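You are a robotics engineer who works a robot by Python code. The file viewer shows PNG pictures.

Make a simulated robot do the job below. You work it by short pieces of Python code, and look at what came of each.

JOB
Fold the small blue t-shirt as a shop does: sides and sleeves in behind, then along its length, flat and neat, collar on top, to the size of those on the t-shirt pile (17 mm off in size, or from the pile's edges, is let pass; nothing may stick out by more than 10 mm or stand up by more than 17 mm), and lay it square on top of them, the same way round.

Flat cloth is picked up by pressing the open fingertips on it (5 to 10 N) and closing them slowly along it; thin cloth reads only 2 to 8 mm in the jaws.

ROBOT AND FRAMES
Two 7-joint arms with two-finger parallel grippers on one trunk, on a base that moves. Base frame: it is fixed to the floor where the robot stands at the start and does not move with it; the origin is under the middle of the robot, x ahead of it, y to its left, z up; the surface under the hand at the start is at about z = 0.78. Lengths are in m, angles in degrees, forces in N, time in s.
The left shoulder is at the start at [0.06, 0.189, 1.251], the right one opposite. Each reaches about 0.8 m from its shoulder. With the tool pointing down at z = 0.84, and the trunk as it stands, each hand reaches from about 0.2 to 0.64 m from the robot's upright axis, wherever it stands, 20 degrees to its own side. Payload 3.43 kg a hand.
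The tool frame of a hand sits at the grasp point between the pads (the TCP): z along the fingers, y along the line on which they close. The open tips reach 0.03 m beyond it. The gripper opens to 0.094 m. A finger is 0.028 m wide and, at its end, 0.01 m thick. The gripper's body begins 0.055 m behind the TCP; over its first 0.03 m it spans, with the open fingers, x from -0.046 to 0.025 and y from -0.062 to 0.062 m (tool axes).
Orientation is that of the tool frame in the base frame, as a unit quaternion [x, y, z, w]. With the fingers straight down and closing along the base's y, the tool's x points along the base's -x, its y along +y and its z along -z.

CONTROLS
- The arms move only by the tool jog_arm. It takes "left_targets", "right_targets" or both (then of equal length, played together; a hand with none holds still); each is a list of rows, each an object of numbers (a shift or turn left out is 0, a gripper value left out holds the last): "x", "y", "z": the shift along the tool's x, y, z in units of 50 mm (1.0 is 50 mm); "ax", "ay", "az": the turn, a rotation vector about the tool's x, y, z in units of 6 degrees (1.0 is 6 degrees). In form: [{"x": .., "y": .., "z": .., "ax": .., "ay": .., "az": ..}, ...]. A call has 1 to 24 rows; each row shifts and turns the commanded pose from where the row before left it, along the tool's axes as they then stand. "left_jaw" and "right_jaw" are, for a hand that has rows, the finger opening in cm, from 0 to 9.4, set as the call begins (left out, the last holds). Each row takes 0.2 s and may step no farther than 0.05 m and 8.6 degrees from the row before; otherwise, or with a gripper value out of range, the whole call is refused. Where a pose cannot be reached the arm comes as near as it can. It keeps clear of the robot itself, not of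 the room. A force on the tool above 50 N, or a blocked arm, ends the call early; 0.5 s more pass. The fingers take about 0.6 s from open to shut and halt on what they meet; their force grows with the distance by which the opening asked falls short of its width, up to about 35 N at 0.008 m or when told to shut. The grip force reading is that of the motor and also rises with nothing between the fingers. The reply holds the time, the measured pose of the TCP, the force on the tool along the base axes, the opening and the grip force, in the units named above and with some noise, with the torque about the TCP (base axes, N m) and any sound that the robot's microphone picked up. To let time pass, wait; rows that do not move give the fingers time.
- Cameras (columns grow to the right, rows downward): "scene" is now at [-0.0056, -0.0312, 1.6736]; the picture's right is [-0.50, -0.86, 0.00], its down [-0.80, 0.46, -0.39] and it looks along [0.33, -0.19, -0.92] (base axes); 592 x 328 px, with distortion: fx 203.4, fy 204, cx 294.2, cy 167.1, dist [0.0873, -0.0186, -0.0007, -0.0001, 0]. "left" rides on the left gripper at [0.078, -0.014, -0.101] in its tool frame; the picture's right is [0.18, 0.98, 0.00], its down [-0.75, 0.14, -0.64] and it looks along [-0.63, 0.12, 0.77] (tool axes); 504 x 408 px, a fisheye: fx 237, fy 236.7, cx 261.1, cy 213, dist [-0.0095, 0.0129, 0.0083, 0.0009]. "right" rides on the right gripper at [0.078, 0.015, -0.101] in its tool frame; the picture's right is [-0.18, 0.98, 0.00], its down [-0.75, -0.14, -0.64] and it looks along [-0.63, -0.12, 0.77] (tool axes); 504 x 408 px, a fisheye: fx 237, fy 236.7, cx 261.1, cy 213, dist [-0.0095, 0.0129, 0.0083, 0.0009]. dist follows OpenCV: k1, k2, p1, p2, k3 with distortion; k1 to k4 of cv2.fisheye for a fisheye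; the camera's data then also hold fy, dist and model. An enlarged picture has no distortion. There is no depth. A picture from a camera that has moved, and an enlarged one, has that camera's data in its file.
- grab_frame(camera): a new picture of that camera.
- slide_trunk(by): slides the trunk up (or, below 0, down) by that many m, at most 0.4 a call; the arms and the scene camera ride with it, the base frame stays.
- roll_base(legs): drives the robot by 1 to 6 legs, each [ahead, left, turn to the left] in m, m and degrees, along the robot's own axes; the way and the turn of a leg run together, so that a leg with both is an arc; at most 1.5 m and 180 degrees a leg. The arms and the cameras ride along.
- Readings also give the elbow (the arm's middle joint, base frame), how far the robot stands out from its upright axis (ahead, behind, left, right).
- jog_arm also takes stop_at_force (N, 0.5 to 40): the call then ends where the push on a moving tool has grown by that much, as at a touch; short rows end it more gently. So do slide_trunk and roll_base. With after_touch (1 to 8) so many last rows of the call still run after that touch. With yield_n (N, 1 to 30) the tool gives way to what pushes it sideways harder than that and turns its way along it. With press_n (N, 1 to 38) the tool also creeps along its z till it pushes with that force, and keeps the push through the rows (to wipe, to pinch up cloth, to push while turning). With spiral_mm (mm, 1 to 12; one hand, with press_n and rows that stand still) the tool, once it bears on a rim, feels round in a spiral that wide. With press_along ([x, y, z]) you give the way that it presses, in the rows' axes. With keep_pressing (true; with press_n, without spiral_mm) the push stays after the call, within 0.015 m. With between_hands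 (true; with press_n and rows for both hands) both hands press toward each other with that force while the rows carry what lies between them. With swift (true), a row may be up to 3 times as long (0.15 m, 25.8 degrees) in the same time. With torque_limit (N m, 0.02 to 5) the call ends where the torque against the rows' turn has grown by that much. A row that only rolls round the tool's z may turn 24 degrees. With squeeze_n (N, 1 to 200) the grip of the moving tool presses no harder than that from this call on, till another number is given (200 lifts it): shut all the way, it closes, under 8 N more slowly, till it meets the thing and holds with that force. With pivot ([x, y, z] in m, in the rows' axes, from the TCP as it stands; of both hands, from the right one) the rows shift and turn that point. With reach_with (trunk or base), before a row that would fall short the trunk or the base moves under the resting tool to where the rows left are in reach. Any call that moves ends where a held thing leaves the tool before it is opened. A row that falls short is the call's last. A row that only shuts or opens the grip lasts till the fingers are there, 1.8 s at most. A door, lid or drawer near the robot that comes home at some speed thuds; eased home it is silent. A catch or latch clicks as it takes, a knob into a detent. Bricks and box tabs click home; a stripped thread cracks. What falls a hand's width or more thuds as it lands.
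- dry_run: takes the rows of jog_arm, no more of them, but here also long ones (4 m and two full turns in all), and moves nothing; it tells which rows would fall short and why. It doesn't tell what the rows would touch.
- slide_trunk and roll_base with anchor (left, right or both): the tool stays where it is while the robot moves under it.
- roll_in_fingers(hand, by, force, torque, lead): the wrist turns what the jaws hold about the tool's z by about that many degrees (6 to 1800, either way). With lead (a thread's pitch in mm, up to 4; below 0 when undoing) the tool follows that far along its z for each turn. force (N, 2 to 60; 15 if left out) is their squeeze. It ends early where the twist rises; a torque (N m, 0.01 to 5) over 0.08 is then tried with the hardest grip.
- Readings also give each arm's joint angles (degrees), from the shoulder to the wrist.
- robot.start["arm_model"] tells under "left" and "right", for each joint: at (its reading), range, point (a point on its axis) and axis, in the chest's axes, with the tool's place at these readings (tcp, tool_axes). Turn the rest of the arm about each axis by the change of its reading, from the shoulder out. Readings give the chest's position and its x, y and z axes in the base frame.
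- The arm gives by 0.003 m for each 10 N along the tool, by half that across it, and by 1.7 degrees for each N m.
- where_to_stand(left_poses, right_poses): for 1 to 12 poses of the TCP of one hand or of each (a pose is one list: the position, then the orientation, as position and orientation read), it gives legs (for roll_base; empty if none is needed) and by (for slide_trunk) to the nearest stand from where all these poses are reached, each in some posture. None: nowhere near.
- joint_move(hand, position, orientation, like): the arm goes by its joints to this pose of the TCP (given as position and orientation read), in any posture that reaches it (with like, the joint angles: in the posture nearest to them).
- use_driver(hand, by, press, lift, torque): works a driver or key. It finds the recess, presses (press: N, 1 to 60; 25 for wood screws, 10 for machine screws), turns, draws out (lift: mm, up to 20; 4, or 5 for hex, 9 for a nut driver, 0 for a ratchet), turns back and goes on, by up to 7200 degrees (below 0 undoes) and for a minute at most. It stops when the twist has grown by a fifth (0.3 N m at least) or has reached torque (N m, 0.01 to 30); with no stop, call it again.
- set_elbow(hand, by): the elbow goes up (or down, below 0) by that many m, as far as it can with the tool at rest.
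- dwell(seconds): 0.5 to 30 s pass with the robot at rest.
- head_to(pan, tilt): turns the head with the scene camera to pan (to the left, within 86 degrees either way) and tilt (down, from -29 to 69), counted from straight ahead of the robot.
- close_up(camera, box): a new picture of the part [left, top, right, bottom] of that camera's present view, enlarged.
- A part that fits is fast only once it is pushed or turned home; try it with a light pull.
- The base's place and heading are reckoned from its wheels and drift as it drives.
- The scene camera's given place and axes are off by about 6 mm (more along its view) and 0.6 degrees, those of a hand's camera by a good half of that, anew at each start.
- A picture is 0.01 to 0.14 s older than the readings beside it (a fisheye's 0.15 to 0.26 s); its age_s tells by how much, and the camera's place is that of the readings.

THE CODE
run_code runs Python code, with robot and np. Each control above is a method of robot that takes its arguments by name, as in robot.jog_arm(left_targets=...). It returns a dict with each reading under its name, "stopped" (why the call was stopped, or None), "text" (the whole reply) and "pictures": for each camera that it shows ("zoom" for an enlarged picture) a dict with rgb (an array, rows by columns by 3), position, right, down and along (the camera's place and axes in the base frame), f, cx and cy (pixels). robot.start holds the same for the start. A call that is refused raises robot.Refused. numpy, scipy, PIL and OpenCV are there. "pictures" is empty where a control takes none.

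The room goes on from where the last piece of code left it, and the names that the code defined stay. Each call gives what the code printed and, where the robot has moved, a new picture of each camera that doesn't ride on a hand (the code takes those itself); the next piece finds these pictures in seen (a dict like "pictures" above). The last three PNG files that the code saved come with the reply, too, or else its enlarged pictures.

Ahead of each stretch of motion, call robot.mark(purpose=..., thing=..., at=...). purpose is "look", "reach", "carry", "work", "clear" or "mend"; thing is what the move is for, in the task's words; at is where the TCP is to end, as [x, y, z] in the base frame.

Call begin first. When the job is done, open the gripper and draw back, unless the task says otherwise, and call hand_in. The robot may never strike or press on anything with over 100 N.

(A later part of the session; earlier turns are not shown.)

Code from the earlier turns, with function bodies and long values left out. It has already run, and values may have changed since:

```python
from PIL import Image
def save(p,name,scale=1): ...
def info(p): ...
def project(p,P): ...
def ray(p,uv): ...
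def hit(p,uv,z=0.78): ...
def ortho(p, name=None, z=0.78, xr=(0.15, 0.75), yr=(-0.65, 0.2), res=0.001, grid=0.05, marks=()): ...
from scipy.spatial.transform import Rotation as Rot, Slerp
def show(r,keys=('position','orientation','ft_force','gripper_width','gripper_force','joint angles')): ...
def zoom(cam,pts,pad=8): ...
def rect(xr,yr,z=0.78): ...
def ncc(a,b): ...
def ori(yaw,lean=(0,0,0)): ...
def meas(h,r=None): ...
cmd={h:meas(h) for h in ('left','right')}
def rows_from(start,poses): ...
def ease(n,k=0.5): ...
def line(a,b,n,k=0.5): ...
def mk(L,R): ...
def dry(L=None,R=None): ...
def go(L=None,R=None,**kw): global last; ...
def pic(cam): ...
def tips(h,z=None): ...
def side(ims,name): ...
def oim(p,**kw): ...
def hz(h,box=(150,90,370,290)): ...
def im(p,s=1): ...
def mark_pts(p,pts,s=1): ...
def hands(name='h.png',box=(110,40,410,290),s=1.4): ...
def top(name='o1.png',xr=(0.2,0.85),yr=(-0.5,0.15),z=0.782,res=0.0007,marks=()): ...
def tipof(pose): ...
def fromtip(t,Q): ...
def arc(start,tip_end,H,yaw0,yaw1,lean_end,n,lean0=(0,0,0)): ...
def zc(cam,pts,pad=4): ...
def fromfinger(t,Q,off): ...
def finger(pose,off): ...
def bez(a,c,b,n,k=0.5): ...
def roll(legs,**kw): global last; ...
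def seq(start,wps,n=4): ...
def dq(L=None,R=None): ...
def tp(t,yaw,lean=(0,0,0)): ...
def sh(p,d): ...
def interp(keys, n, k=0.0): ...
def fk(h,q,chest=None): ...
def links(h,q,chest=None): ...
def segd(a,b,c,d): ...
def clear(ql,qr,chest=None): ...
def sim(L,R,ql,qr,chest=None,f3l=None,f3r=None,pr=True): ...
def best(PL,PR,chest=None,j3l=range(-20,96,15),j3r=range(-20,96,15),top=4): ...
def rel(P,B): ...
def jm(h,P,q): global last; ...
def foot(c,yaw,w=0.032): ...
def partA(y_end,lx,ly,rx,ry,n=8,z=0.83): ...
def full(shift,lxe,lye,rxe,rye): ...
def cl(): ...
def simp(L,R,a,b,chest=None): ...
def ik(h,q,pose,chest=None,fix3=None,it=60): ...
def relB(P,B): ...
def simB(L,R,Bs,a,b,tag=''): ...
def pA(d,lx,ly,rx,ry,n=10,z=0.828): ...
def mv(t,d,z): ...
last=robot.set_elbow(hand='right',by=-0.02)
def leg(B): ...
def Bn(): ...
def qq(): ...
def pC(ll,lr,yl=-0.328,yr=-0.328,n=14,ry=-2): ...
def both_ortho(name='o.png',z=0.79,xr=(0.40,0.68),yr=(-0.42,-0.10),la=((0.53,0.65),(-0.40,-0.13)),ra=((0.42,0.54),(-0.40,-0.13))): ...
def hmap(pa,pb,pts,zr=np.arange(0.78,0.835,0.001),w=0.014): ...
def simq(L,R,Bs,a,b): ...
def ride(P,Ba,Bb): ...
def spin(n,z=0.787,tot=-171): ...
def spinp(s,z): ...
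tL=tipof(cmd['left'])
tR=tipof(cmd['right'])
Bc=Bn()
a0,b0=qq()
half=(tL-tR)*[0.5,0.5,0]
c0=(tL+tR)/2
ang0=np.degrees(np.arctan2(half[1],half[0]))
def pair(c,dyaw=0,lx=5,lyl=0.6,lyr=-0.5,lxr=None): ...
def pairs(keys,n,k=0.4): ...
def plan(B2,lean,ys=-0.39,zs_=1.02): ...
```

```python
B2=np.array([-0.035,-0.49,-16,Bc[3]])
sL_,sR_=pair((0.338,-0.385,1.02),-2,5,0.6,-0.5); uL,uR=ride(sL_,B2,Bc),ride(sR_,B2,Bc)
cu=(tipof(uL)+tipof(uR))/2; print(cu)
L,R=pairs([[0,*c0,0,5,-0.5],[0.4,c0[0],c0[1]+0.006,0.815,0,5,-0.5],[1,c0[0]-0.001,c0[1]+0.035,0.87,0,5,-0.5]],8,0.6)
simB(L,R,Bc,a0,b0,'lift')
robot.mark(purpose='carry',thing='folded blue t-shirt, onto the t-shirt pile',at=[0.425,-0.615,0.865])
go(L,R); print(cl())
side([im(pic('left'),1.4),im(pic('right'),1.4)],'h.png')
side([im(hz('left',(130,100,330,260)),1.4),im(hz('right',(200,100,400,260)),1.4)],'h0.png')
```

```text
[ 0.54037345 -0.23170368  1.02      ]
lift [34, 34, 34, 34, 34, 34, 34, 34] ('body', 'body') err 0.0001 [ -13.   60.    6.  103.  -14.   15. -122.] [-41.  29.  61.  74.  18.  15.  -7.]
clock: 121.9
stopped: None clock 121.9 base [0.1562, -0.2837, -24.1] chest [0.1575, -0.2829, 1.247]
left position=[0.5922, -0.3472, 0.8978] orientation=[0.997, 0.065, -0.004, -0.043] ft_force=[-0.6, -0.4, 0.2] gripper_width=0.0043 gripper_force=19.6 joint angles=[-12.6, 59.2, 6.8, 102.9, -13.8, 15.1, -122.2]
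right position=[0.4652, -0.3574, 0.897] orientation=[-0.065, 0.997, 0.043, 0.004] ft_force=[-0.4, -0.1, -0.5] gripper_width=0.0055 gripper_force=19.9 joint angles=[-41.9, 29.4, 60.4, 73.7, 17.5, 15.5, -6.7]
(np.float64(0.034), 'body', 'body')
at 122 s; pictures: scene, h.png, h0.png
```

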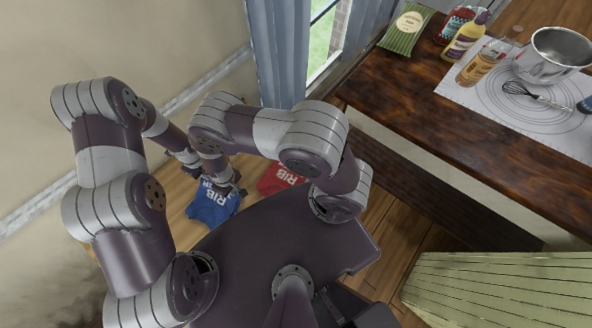

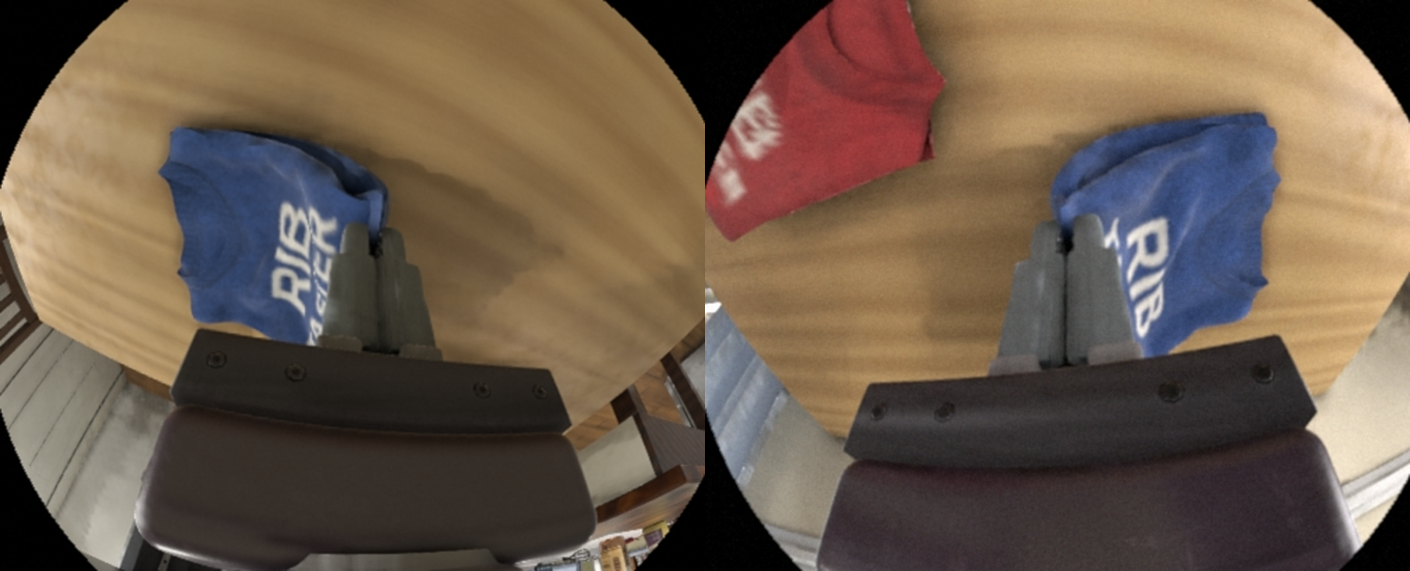

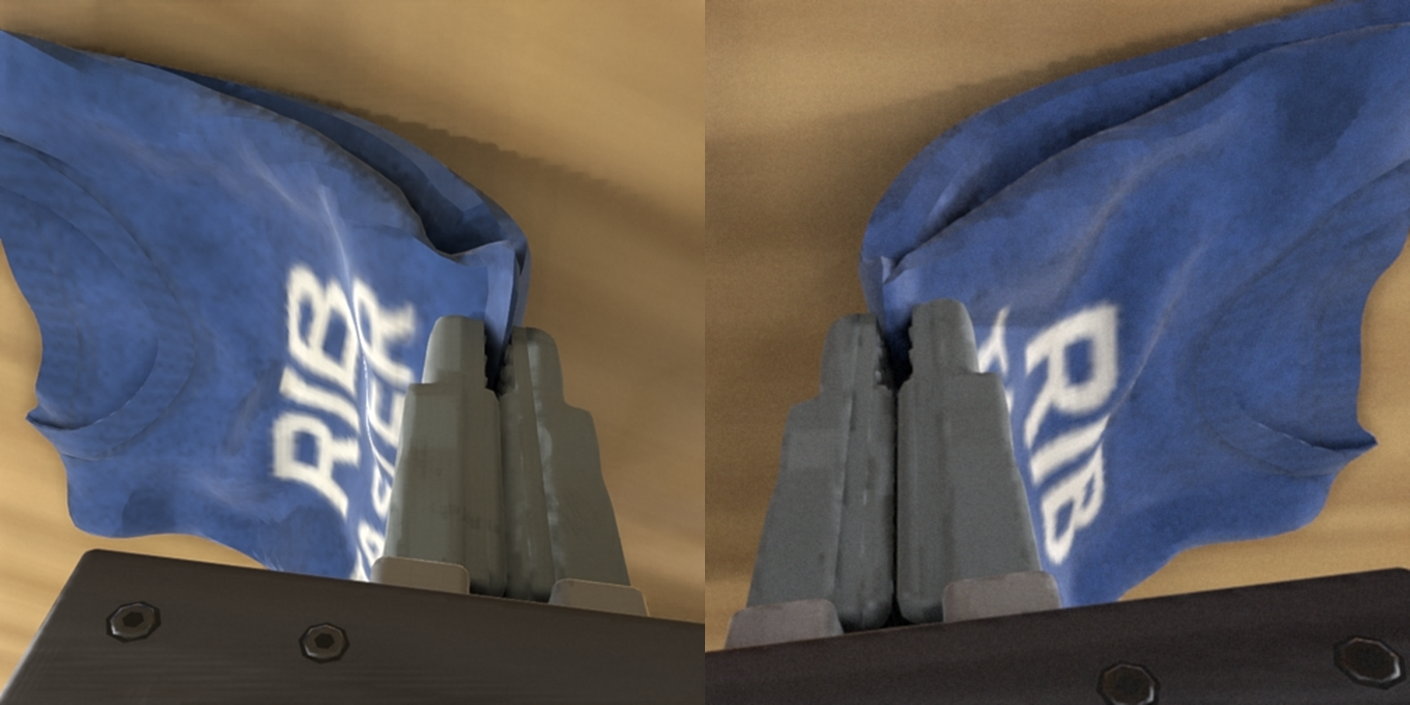

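```python
import inspect
print(uL,uR,cu,B2,Bc,half,c0)
print(meas('left'),meas('right'))
```

```text
(array([ 0.60320122, -0.24018909,  1.0498842 ]), Rotation.from_matrix(array([[ 0.99897255, -0.04527832,  0.00192597],
                            [-0.04527255, -0.9951125 ,  0.08775828],
                            [-0.00205699, -0.08775531, -0.99613994]]))) (array([ 0.47686065, -0.22840273,  1.0498847 ]), Rotation.from_matrix(array([[-0.9987922 ,  0.04446304,  0.02090871],
                            [ 0.04608859,  0.99530956,  0.08505713],
                            [-0.01702874,  0.08591805, -0.99615667]]))) [ 0.54037345 -0.23170368  1.02      ] [ -0.035   -0.49   -16.       1.2472] [  0.1563  -0.2831 -24.1      1.2472] [ 0.06293738  0.00526607 -0.        ] [ 0.52904034 -0.38471171  0.78802613]
(array([ 0.5922, -0.3472,  0.8978]), Rotation.from_matrix(array([[ 0.99151884,  0.1292532 , -0.01356466],
                            [ 0.12994114, -0.9878532 ,  0.08521356],
                            [-0.00238576, -0.08625346, -0.99627037]]))) (array([ 0.4652, -0.3574,  0.897 ]), Rotation.from_matrix(array([[-0.99151884, -0.12994114,  0.00238576],
                            [-0.1292532 ,  0.9878532 ,  0.08625346],
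                            [-0.01356466,  0.08521356, -0.99627037]])))
at 122 s; pictures: none, as the robot has not moved
```

```python
ps=pic('scene'); pl=pic('left'); pr=pic('right')
side([im(ps,2)],'a.png'); side([im(pl,1.5),im(pr,1.5)],'b.png')
z=zoom('scene',rect((0.2,0.7),(-0.72,-0.1)),pad=2); im(z).save('c.png')
print(last['text'])
```

```text
clock: 121.9
left_position: [0.5922, -0.3472, 0.8978]
left_orientation: [0.997, 0.065, -0.004, -0.043]
left_ft_force: [-0.6, -0.4, 0.2]
left_ft_torque: [0.04, -0.04, -0.01]
left_gripper_width: 0.0043
left_gripper_force: 19.6
left_joint angles: [-12.6, 59.2, 6.8, 102.9, -13.8, 15.1, -122.2]
left_elbow: [0.5241, -0.313, 1.3619]
right_position: [0.4652, -0.3574, 0.897]
right_orientation: [-0.065, 0.997, 0.043, 0.004]
right_ft_force: [-0.4, -0.1, -0.5]
right_ft_torque: [0.02, -0.09, -0.03]
right_gripper_width: 0.0055
right_gripper_force: 19.9
right_joint angles: [-41.9, 29.4, 60.4, 73.7, 17.5, 15.5, -6.7]
right_elbow: [0.358, -0.4081, 1.3519]
left joints allow a turn about the tool's z of: [50.0, -300.0]
right joints allow a turn about the tool's z of: [240.0, -170.0]
trunk travel left (down, up): [-0.82, 0.17]
robot x, y, heading: [0.1562, -0.2837, -24.1]
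stands out: [0.51, 0.26, 0.27, 0.28]
chest position: [0.1575, -0.2829, 1.247]
chest axes: [[0.9112, -0.4119, -0.0016], [0.4119, 0.9112, -0.0006], [0.0017, -0.0001, 1.0]]
head pan, tilt: [-30.2, 67.2]
stops so far: 1
at 122 s; pictures: a.png, b.png, c.png
```

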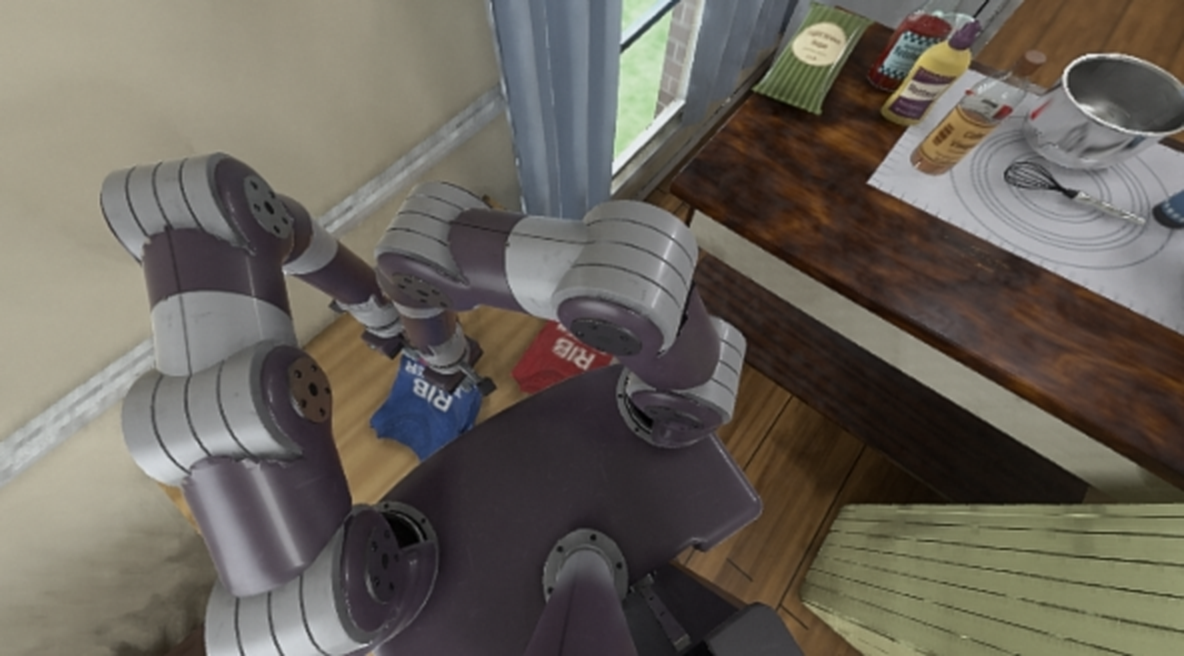

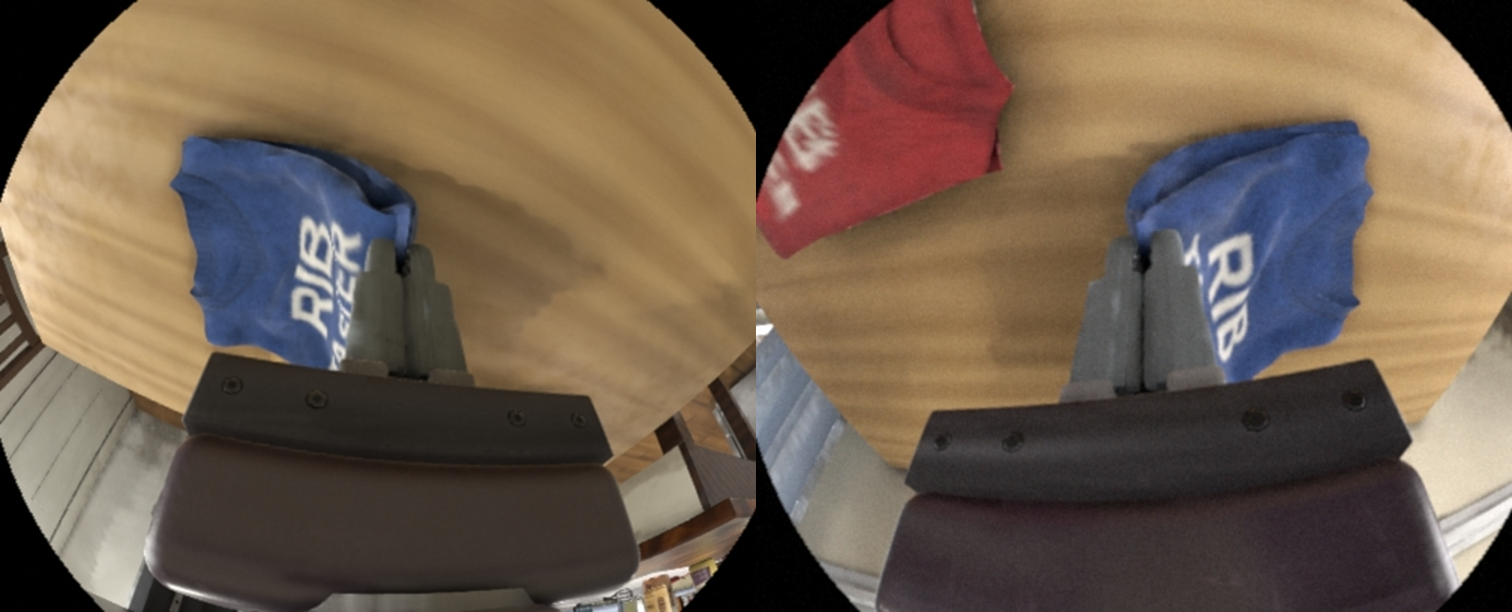

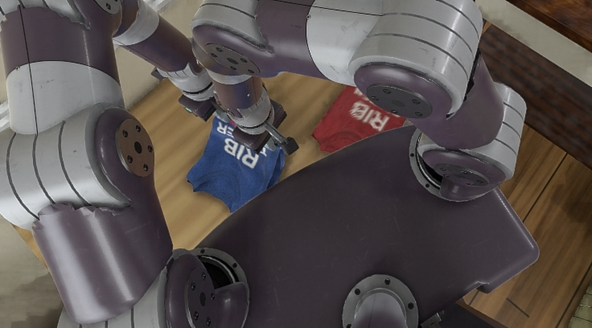

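```python
tL=tipof(cmd['left']); tR=tipof(cmd['right']); cn=(tL+tR)/2; print(tL,tR,cn)
P=pair(cn,0,5); print(P[0][0]-cmd['left'][0],P[1][0]-cmd['right'][0])
Lk,Rk=pairs([[0,*cn,0,5,-0.5],[0.45,0.527,-0.295,0.94,-1,5,-0.5],[0.75,0.532,-0.255,0.99,-5,5,-0.5],[1,*cu,-10,5,-0.5]],12,0.4)
print(Lk[-1][0],uL[0],Rk[-1][0],uR[0])
a,b=qq(); a2,b2=simB(Lk,Rk,Bn(),a,b,'lift')
print(dq(Lk,Rk))
print(leg(B2))
```

```text
[ 0.59097772 -0.34444565  0.87      ] [ 0.46510296 -0.35497778  0.87      ] [ 0.52804034 -0.34971171  0.87      ]
[0. 0. 0.] [0. 0. 0.]
[ 0.60358287 -0.2400612   1.0498842 ] [ 0.60320122 -0.24018909  1.0498842 ] [ 0.47721633 -0.22857542  1.0498847 ] [ 0.47686065 -0.22840273  1.0498847 ]
lift [34, 34, 34, 34, 34, 34, 33, 29, 27, 23, 20, 18] ('j3', 'fore') err 0.0001 [   3.   33.    2.  123.  -11.   25. -151.] [-58.  20.  43.  77.   7.  37.  32.]
every row is in reach
[-0.10897491718865893, -0.25956405461482224, 8.100000000000001]
at 122 s; pictures: scene
```

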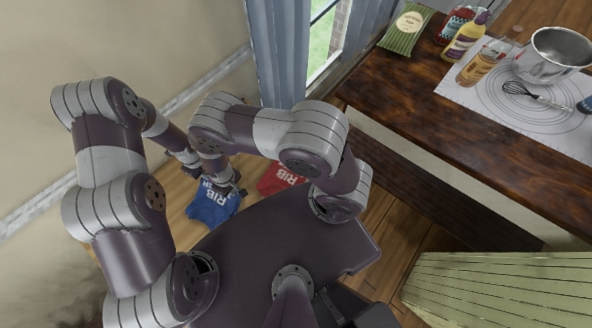

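```python
robot.mark(purpose='carry',thing='small blue t-shirt',at=[float(v) for v in Rk[-1][0]])
go(Lk,Rk)
ps=pic('scene'); pl=pic('left'); pr=pic('right')
side([im(pl,1.5),im(pr,1.5)],'b.png')
side([im(hz('left',(100,40,400,290)),1.4),im(hz('right',(100,40,400,290)),1.4)],'c.png')
```

```text
clock: 125.0
stopped: None clock 125.0 base [0.1562, -0.2837, -24.1] chest [0.1575, -0.2822, 1.2472]
left position=[0.6052, -0.2385, 1.0468] orientation=[0.999, -0.021, -0.007, -0.041] ft_force=[-0.6, -0.1, 0.0] gripper_width=0.0041 gripper_force=19.2 joint angles=[3.6, 32.7, 2.8, 122.4, -10.2, 24.6, -152.3]
right position=[0.4777, -0.227, 1.0461] orientation=[0.018, 0.999, 0.041, 0.002] ft_force=[-0.5, -0.3, -0.7] gripper_width=0.0052 gripper_force=19.9 joint angles=[-58.9, 21.1, 42.2, 76.6, 5.9, 37.3, 31.9]
at 126 s; pictures: scene, b.png, c.png
```

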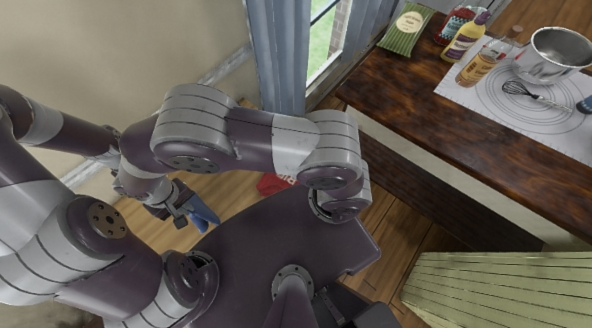

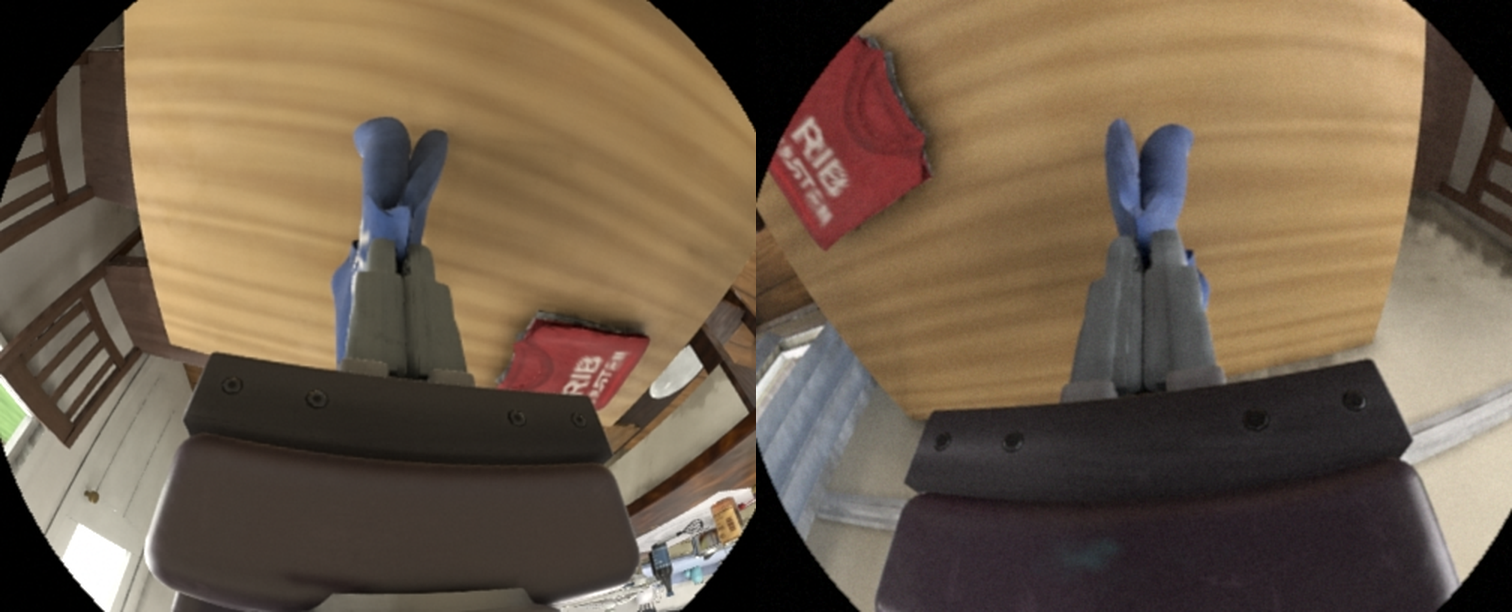

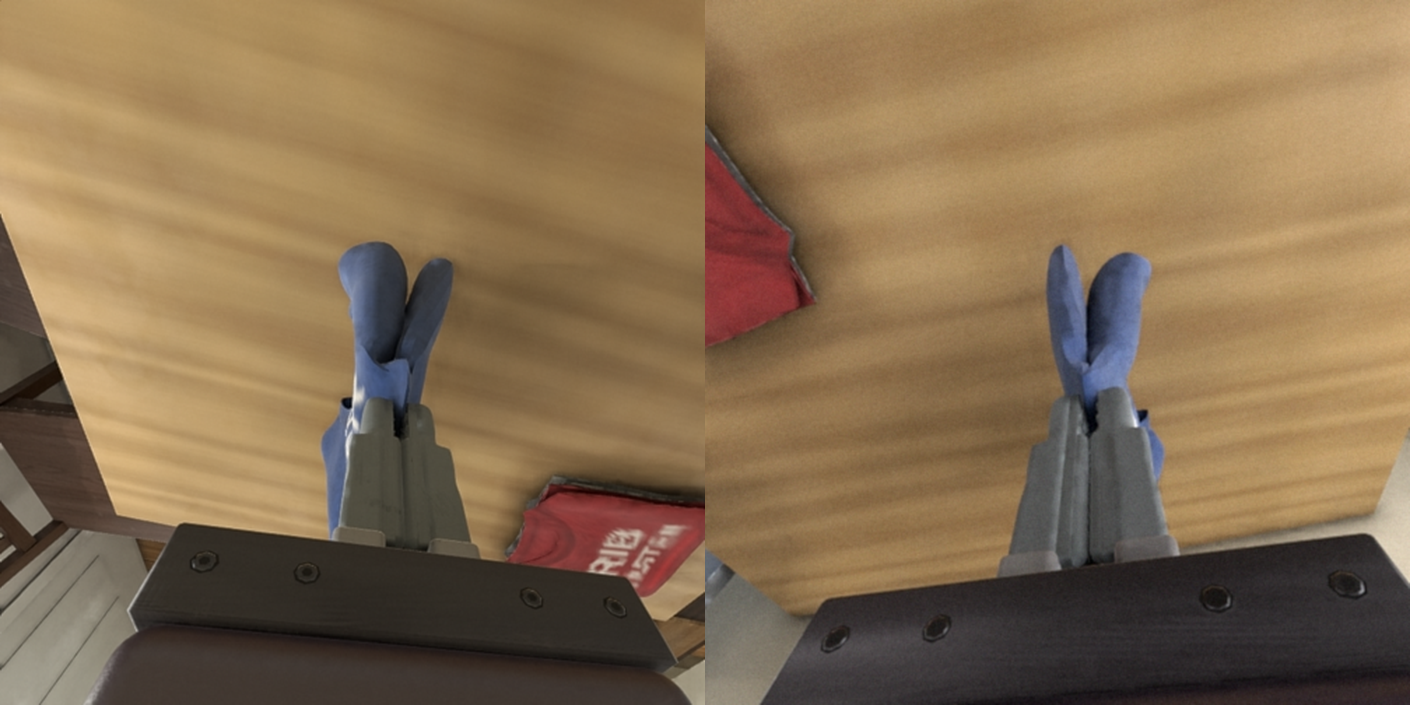

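```python
tL=tipof(meas('left')); tR=tipof(meas('right')); cn=(tL+tR)/2; ex=(tL-tR)/np.linalg.norm(tL-tR); ey=np.cross([0,0,1],ex)
print(cn,ex)
def onpl(p,uv,off):
    d=ray(p,uv); t=(off-(p['position']-cn)@ex)/(d@ex); P=p['position']+t*d; return np.round([(P-cn)@ex,(P-cn)@ey,P[2]],3)
for off in (0.075,0.085,0.095):
    print('L',off,onpl(pl,(432/1.5,130/1.5),off),onpl(pl,(383/1.5,118/1.5),off),onpl(pl,(356/1.5,130/1.5),off))
    print('R',off,onpl(pr,((1120-756)/1.5,119/1.5),-off),onpl(pr,((1175-756)/1.5,124/1.5),-off))
zr=zc('right',rect((0.23,0.47),(-0.66,-0.39),0.814)); zl=zc('left',rect((0.23,0.47),(-0.66,-0.39),0.814))
kw=dict(z=0.814,xr=(0.2,0.52),yr=(-0.68,-0.36),res=0.0005)
side([oim(zl,**kw),oim(zr,**kw)],'a.png')
```

```text
[ 0.54134815 -0.23028935  1.01655244] [ 0.99591556 -0.09012108  0.00551173]
L 0.075 [ 0.075 -0.021  0.704] [0.075 0.039 0.706] [0.075 0.053 0.814]
R 0.075 [-0.075 -0.007  0.548] [-0.075  0.061  0.696]
L 0.085 [ 0.085 -0.017  0.769] [0.085 0.034 0.77 ] [0.085 0.046 0.862]
R 0.085 [-0.085 -0.006  0.637] [-0.085  0.051  0.763]
L 0.095 [ 0.095 -0.013  0.833] [0.095 0.03  0.834] [0.095 0.04  0.91 ]
R 0.095 [-0.095 -0.005  0.727] [-0.095  0.042  0.831]
at 127 s; pictures: a.png
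```

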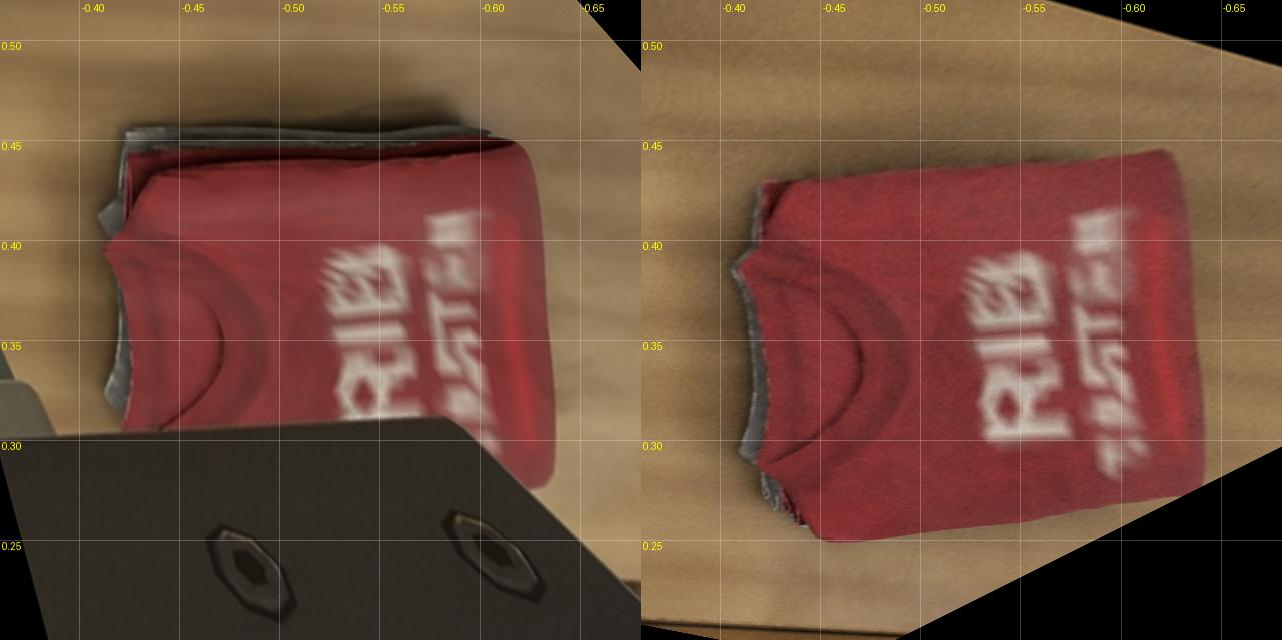

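```python
def leg2(A,B):
    x,y,hd=A[:3]; dt=B[2]-hd
    v=Rot.from_euler('z',-(hd+dt/2),degrees=True).apply([B[0]-x,B[1]-y,0]); k=np.radians(dt/2); k=k/np.sin(k) if abs(k)>1e-6 else 1
    return [float(v[0]*k),float(v[1]*k),float(dt)]
A=last['robot x, y, heading']; B1=[0.01,-0.335,-20.5]
lg=[leg2(A,B1),leg2(B1,B2)]; print(lg)
eR=ride(meas('right'),Bn(),B2); print(eR[0], ride((cn,Rot.identity()),Bn(),B2)[0])
robot.mark(purpose='carry',thing='small blue t-shirt',at=[float(v) for v in eR[0]])
roll(lg)
print(last['text'])
pl=pic('left'); pr=pic('right')
side([im(pl,1.5),im(pr,1.5)],'b.png')
zr=zc('right',rect((0.23,0.47),(-0.66,-0.39),0.814)); zl=zc('left',rect((0.23,0.47),(-0.66,-0.39),0.814))
kw=dict(z=0.814,xr=(0.2,0.52),yr=(-0.68,-0.36),res=0.0005)
side([oim(zl,**kw),oim(zr,**kw)],'a.png')
```

```text
[[-0.11581861030180274, -0.10295668393628937, 3.6000000000000014], [0.005805421325741856, -0.16133719969581228, 4.5]]
[ 0.27422783 -0.39023412  1.0461    ] [ 0.33770448 -0.38452256  1.01655244]
clock: 129.7
stopped: None clock 129.7 base [-0.0366, -0.4913, -15.7] chest [-0.0332, -0.4892, 1.2473]
left position=[0.4036, -0.3798, 1.0474] orientation=[0.998, 0.052, -0.013, -0.041] ft_force=[-0.2, -0.5, 0.0] gripper_width=0.0041 gripper_force=19.0 joint angles=[3.5, 32.9, 2.7, 122.2, -10.0, 25.1, -152.6]
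right position=[0.2755, -0.3869, 1.0462] orientation=[-0.052, 0.998, 0.04, -0.001] ft_force=[0.0, -0.5, -0.8] gripper_width=0.0052 gripper_force=19.9 joint angles=[-58.9, 21.2, 42.1, 76.5, 5.9, 37.4, 32.5]
clock: 129.7
left_position: [0.4036, -0.3798, 1.0474]
left_orientation: [0.998, 0.052, -0.013, -0.041]
left_ft_force: [-0.2, -0.5, 0.0]
left_ft_torque: [0.06, 0.01, -0.02]
left_gripper_width: 0.0041
left_gripper_force: 19.0
left_joint angles: [3.5, 32.9, 2.7, 122.2, -10.0, 25.1, -152.6]
left_elbow: [0.2759, -0.3681, 1.4899]
right_position: [0.2755, -0.3869, 1.0462]
right_orientation: [-0.052, 0.998, 0.04, -0.001]
right_ft_force: [0.0, -0.5, -0.8]
right_ft_torque: [0.07, -0.03, -0.01]
right_gripper_width: 0.0052
right_gripper_force: 19.9
right_joint angles: [-58.9, 21.2, 42.1, 76.5, 5.9, 37.4, 32.5]
right_elbow: [0.1281, -0.541, 1.4359]
trunk travel left (down, up): [-0.82, 0.17]
robot x, y, heading: [-0.0366, -0.4913, -15.7]
stands out: [0.49, 0.26, 0.28, 0.28]
chest position: [-0.0332, -0.4892, 1.2473]
chest axes: [[0.962, -0.273, -0.0012], [0.273, 0.962, -0.0008], [0.0014, 0.0005, 1.0]]
head pan, tilt: [-30.2, 67.2]
stops so far: 1
at 131 s; pictures: scene, b.png, a.png
```

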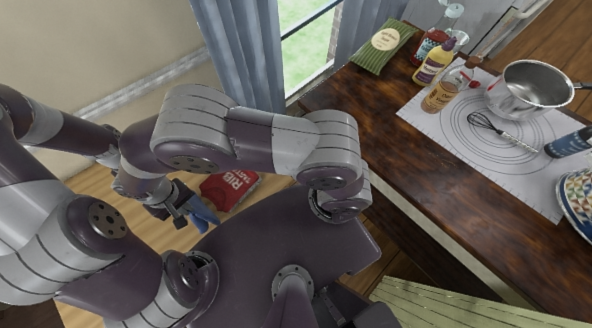

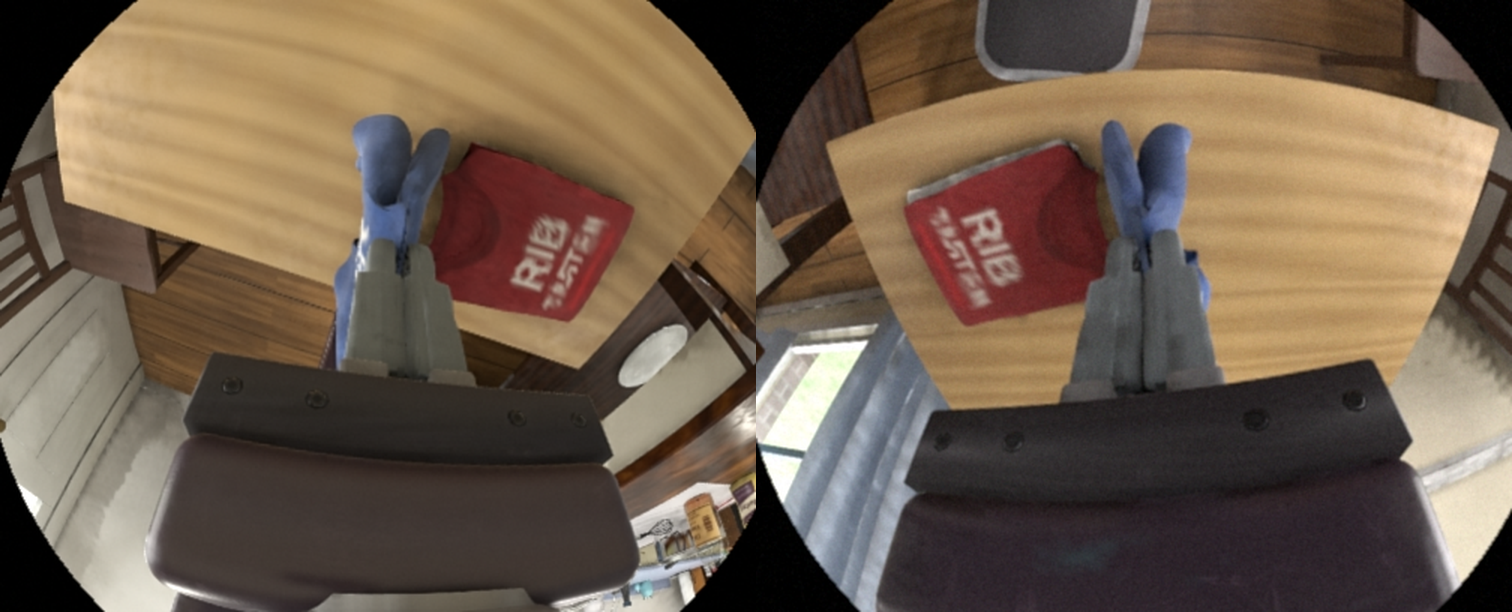

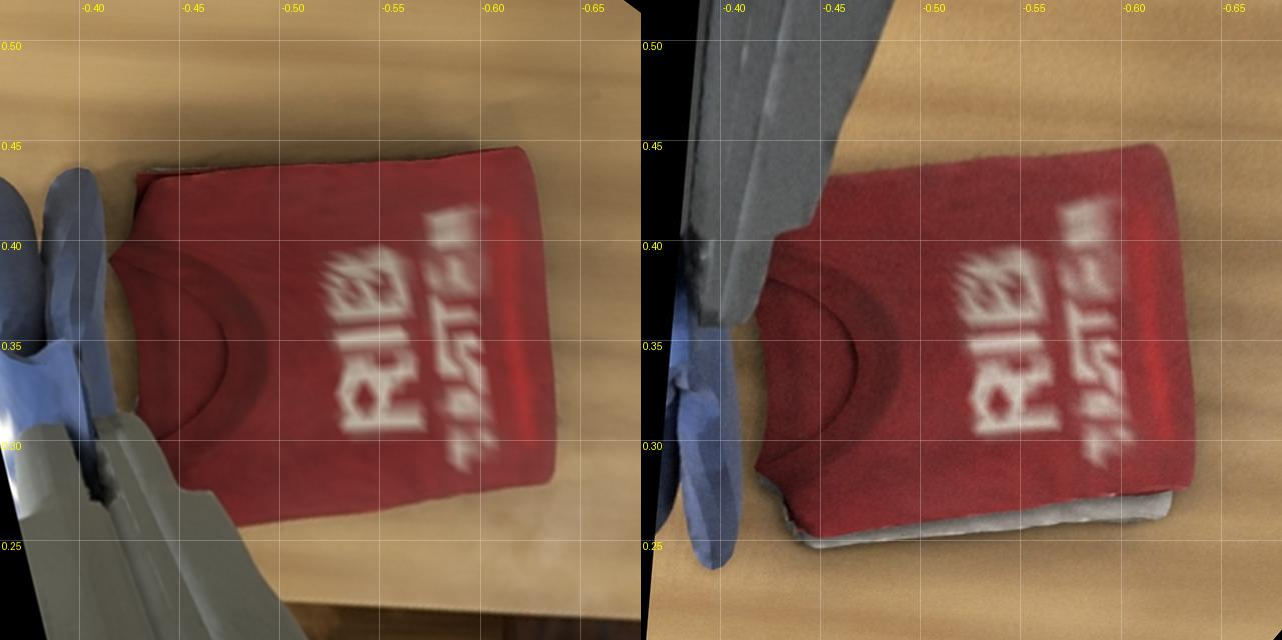

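```python
import os,glob,time
for k,v in list(globals().items()):
    if isinstance(v,dict) and 'rgb' in v: print(k,np.round(v['position'],3),np.asarray(v['rgb']).shape,v.get('model'))
print(sorted([(round(time.time()-os.path.getmtime(f)),f) for f in glob.glob('*.png')]))
zl2=hz('left',(200,55,340,195)); zr2=hz('right',(200,55,340,195))
side([im(zl2,1.4),im(zr2,1.4)],'c.png')
print(zl2['position'],zr2['position'],np.asarray(zl2['rgb']).shape)
```

```text
z0 [-0.006 -0.031  1.674] (328, 592, 3) None
l0 [0.372 0.06  1.112] (408, 504, 3) fisheye
r0 [ 0.24  -0.253  1.148] (408, 504, 3) fisheye
zp [ 0.24  -0.253  1.148] (504, 504, 3) None
s0 [-0.006 -0.031  1.674] (328, 592, 3) radial
zr [ 0.197 -0.388  1.148] (504, 504, 3) None
z [ 0.138 -0.307  1.67 ] (328, 592, 3) None
s1 [-0.005 -0.25   1.674] (328, 592, 3) radial
l1 [ 0.373 -0.159  1.112] (408, 504, 3) fisheye
r1 [ 0.241 -0.471  1.148] (408, 504, 3) fisheye
z1 [-0.005 -0.25   1.674] (328, 592, 3) None
zp2 [ 0.241 -0.471  1.148] (504, 504, 3) None
zs [ 0.139 -0.306  1.67 ] (328, 592, 3) None
l2 [ 0.765 -0.016  0.962] (408, 504, 3) fisheye
r2 [ 0.626 -0.449  0.963] (408, 504, 3) fisheye
zb [ 0.381 -0.385  0.956] (504, 504, 3) None
z2 [-0.006 -0.247  1.675] (328, 592, 3) None
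z3 [-0.003 -0.247  1.671] (328, 592, 3) None
z4 [-0.003 -0.247  1.671] (328, 592, 3) None
z5 [ 0.145 -0.247  1.671] (328, 592, 3) None
z6 [ 0.142 -0.247  1.671] (328, 592, 3) None
z7 [ 0.143 -0.246  1.671] (328, 592, 3) None
z8 [ 0.143 -0.247  1.671] (328, 592, 3) None
lp [0.544 0.067 0.913] (504, 504, 3) None
pl [ 0.483 -0.366  1.147] (408, 504, 3) fisheye
pr [ 0.197 -0.387  1.147] (408, 504, 3) fisheye
z9 [ 0.138 -0.305  1.67 ] (328, 592, 3) None
za [ 0.672 -0.363  0.964] (504, 504, 3) None
zc2 [ 0.138 -0.308  1.67 ] (328, 592, 3) None
za1 [ 0.666 -0.414  0.989] (504, 504, 3) None
zb1 [ 0.378 -0.398  0.982] (504, 504, 3) None
ps [ 0.138 -0.306  1.67 ] (328, 592, 3) radial
zl [ 0.483 -0.366  1.147] (504, 504, 3) None
[(17, 'a.png'), (23, 'b.png'), (86, 'c.png'), (178, 'h0.png'), (180, 'h.png'), (407, 'o.png'), (450, 'o1.png'), (899, 's.png'), (6586, 'zb.png'), (6587, 'l.png'), (6599, 'r.png'), (6656, 'o3.png'), (6656, 'zp2.png'), (6672, 'o2.png'), (6758, 'zr.png'), (7039, 'zp.png'), (7071, 'r0.png'), (7072, 'l0.png'), (7073, 'z0.png')]
[ 0.4827 -0.3658  1.1468] [ 0.1971 -0.3879  1.1477] (504, 504, 3)
at 132 s; pictures: c.png
```

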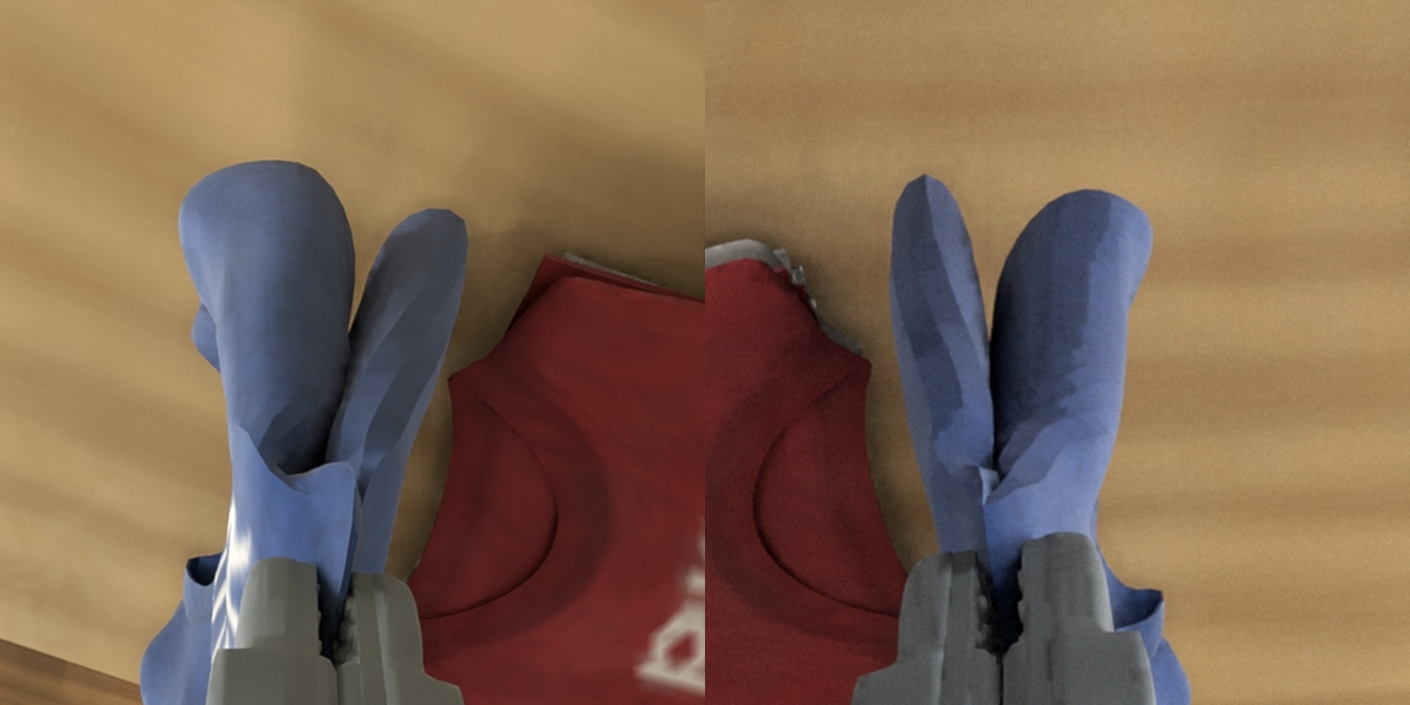

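View /tmp

```text
256K	/tmp
40K	/tmp/t.jpg
212K	/tmp/t.png
```

```python
Image.open('o1.png').save('a.png'); Image.open('o.png').save('b.png'); Image.open('h0.png').save('c.png')
```

```text
at 132 s; pictures: a.png, b.png, c.png
```

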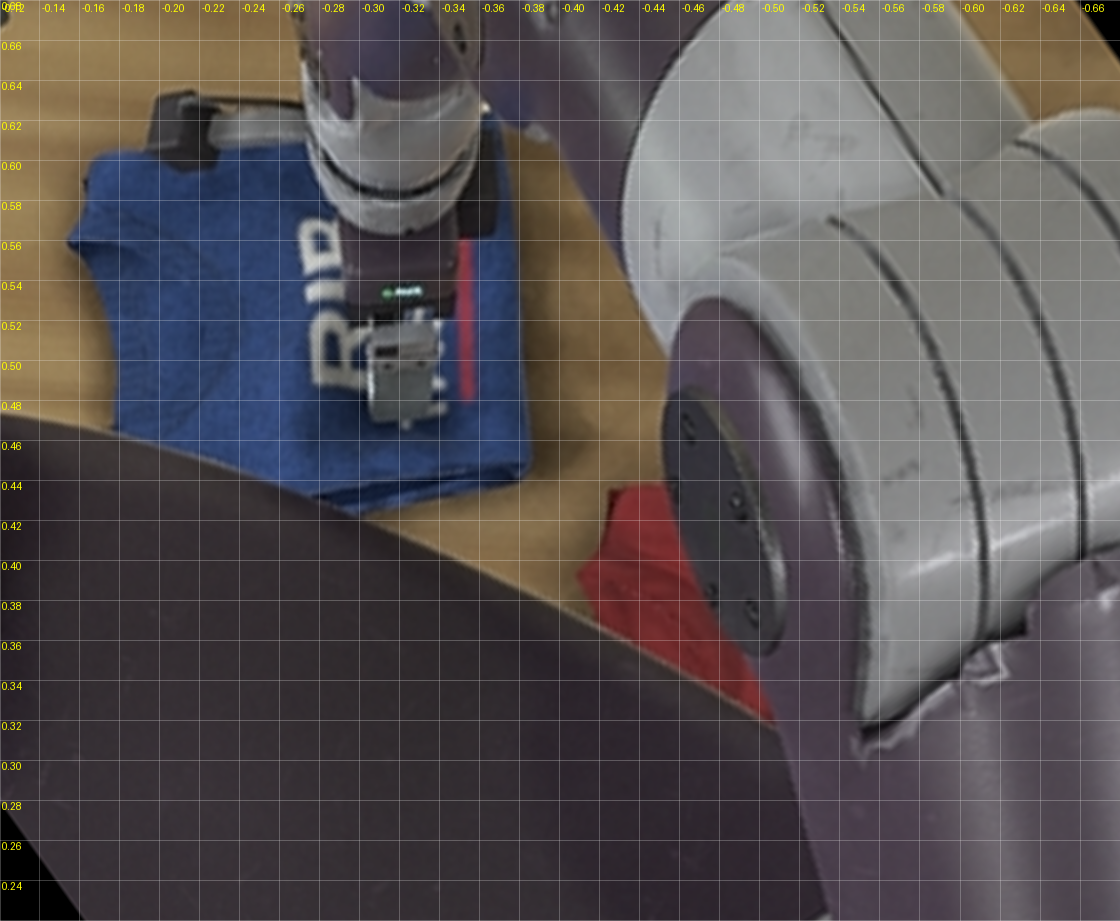

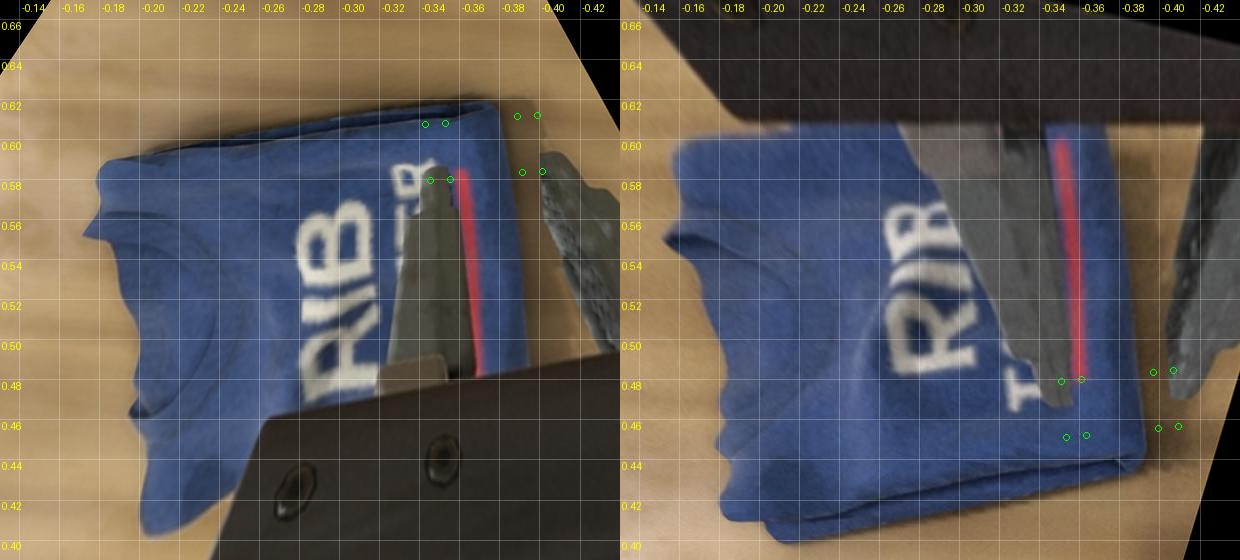

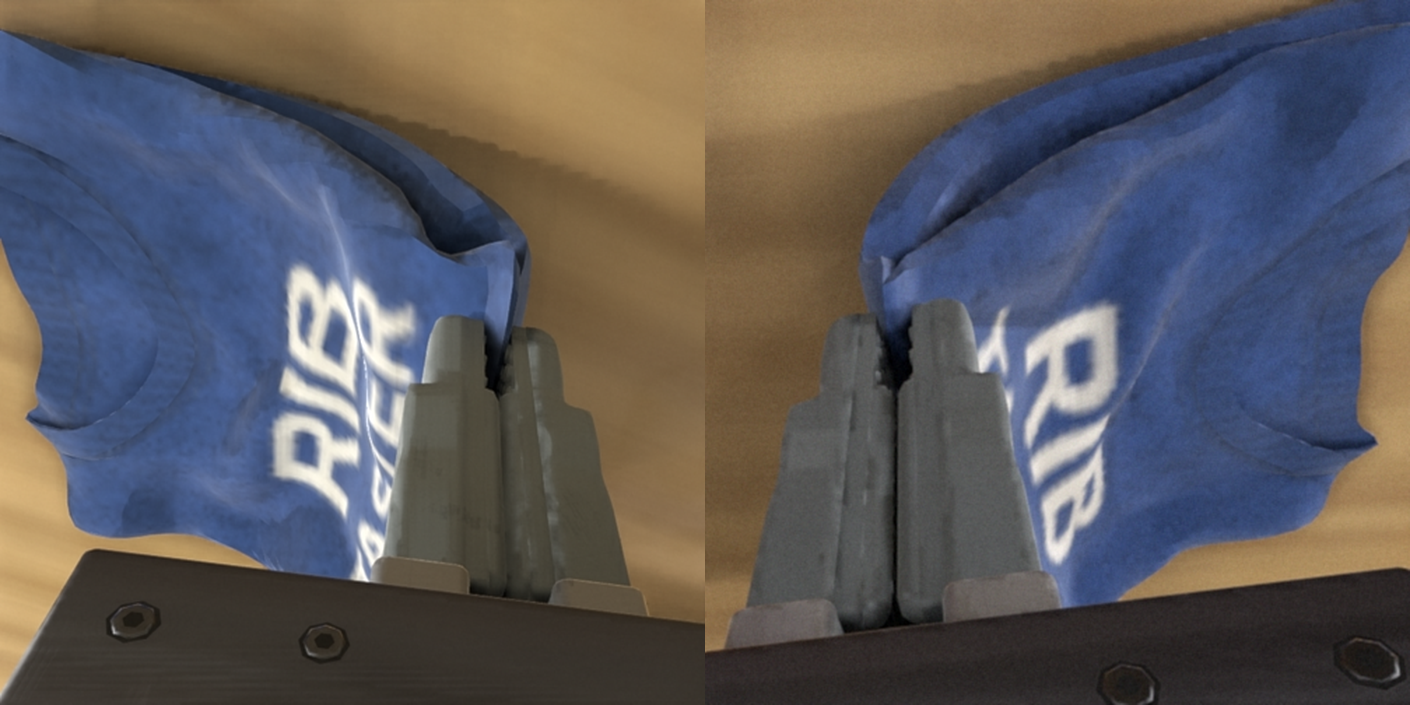

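```python
tL=tipof(cmd['left']); tR=tipof(cmd['right']); cn=(tL+tR)/2; print(tL,tR,cn,np.degrees(np.arctan2(*(tL-tR)[[1,0]])),np.linalg.norm(tL-tR))
P=pair(cn,-1.6,5); print(P[0][0]-cmd['left'][0],P[1][0]-cmd['right'][0],np.degrees((P[0][1]*cmd['left'][1].inv()).as_rotvec()),np.degrees((P[1][1]*cmd['right'][1].inv()).as_rotvec()))
K1=[[0,*cn,-1.6,5,-0.5],[0.35,0.343,-0.425,1.000,-1.8,10,-0.5],[0.65,0.346,-0.46,0.975,-2,12,-0.7],[1,0.350,-0.50,0.935,-2,14,-1]]
L1,R1=pairs(K1,12,0.4)
K2=[[0,0.350,-0.50,0.935,-2,14,-1],[0.35,0.355,-0.548,0.90,-2,15,-1],[0.7,0.359,-0.587,0.862,-2,16.5,-1],[1,0.362,-0.609,0.832,-2,18,-1]]
L2,R2=pairs(K2,10,0.4)
a,b=qq(); a2,b2=simB(L1,R1,Bn(),a,b,'1'); a3,b3=simB(L2,R2,Bn(),a2,b2,'2')
print(dq(L1+L2,R1+R2))
```

```text
[ 0.40269415 -0.37738683  1.01751094] [ 0.27531538 -0.38450866  1.01629603] [ 0.33900476 -0.38094774  1.01690348] 3.20011371346049 0.127583490863903
[-0.00122161 -0.00025567 -0.00061232] [ 0.00018342 -0.00016908  0.00058818] [ 0.38381246 -1.12527994 -0.11645407] [ 0.42809434 -0.84654751 -0.10041152]
1 [22, 28, 34, 34, 34, 34, 35, 35, 35, 35, 35, 35] ('j3', 'fore') err 0.0 [ -18.   53.    3.  101.  -21.   32. -121.] [-38.  13.  66.  78.  38.  21. -19.]
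2 [35, 35, 35, 35, 34, 33, 33, 34, 34, 35] ('j4', 'fore0') err 0.0 [ -30.   84.   -4.   66.  -16.   49. -117.] [-16.  27.  83.  53.  49.  24. -52.]
every row is in reach
at 132 s; pictures: scene
```

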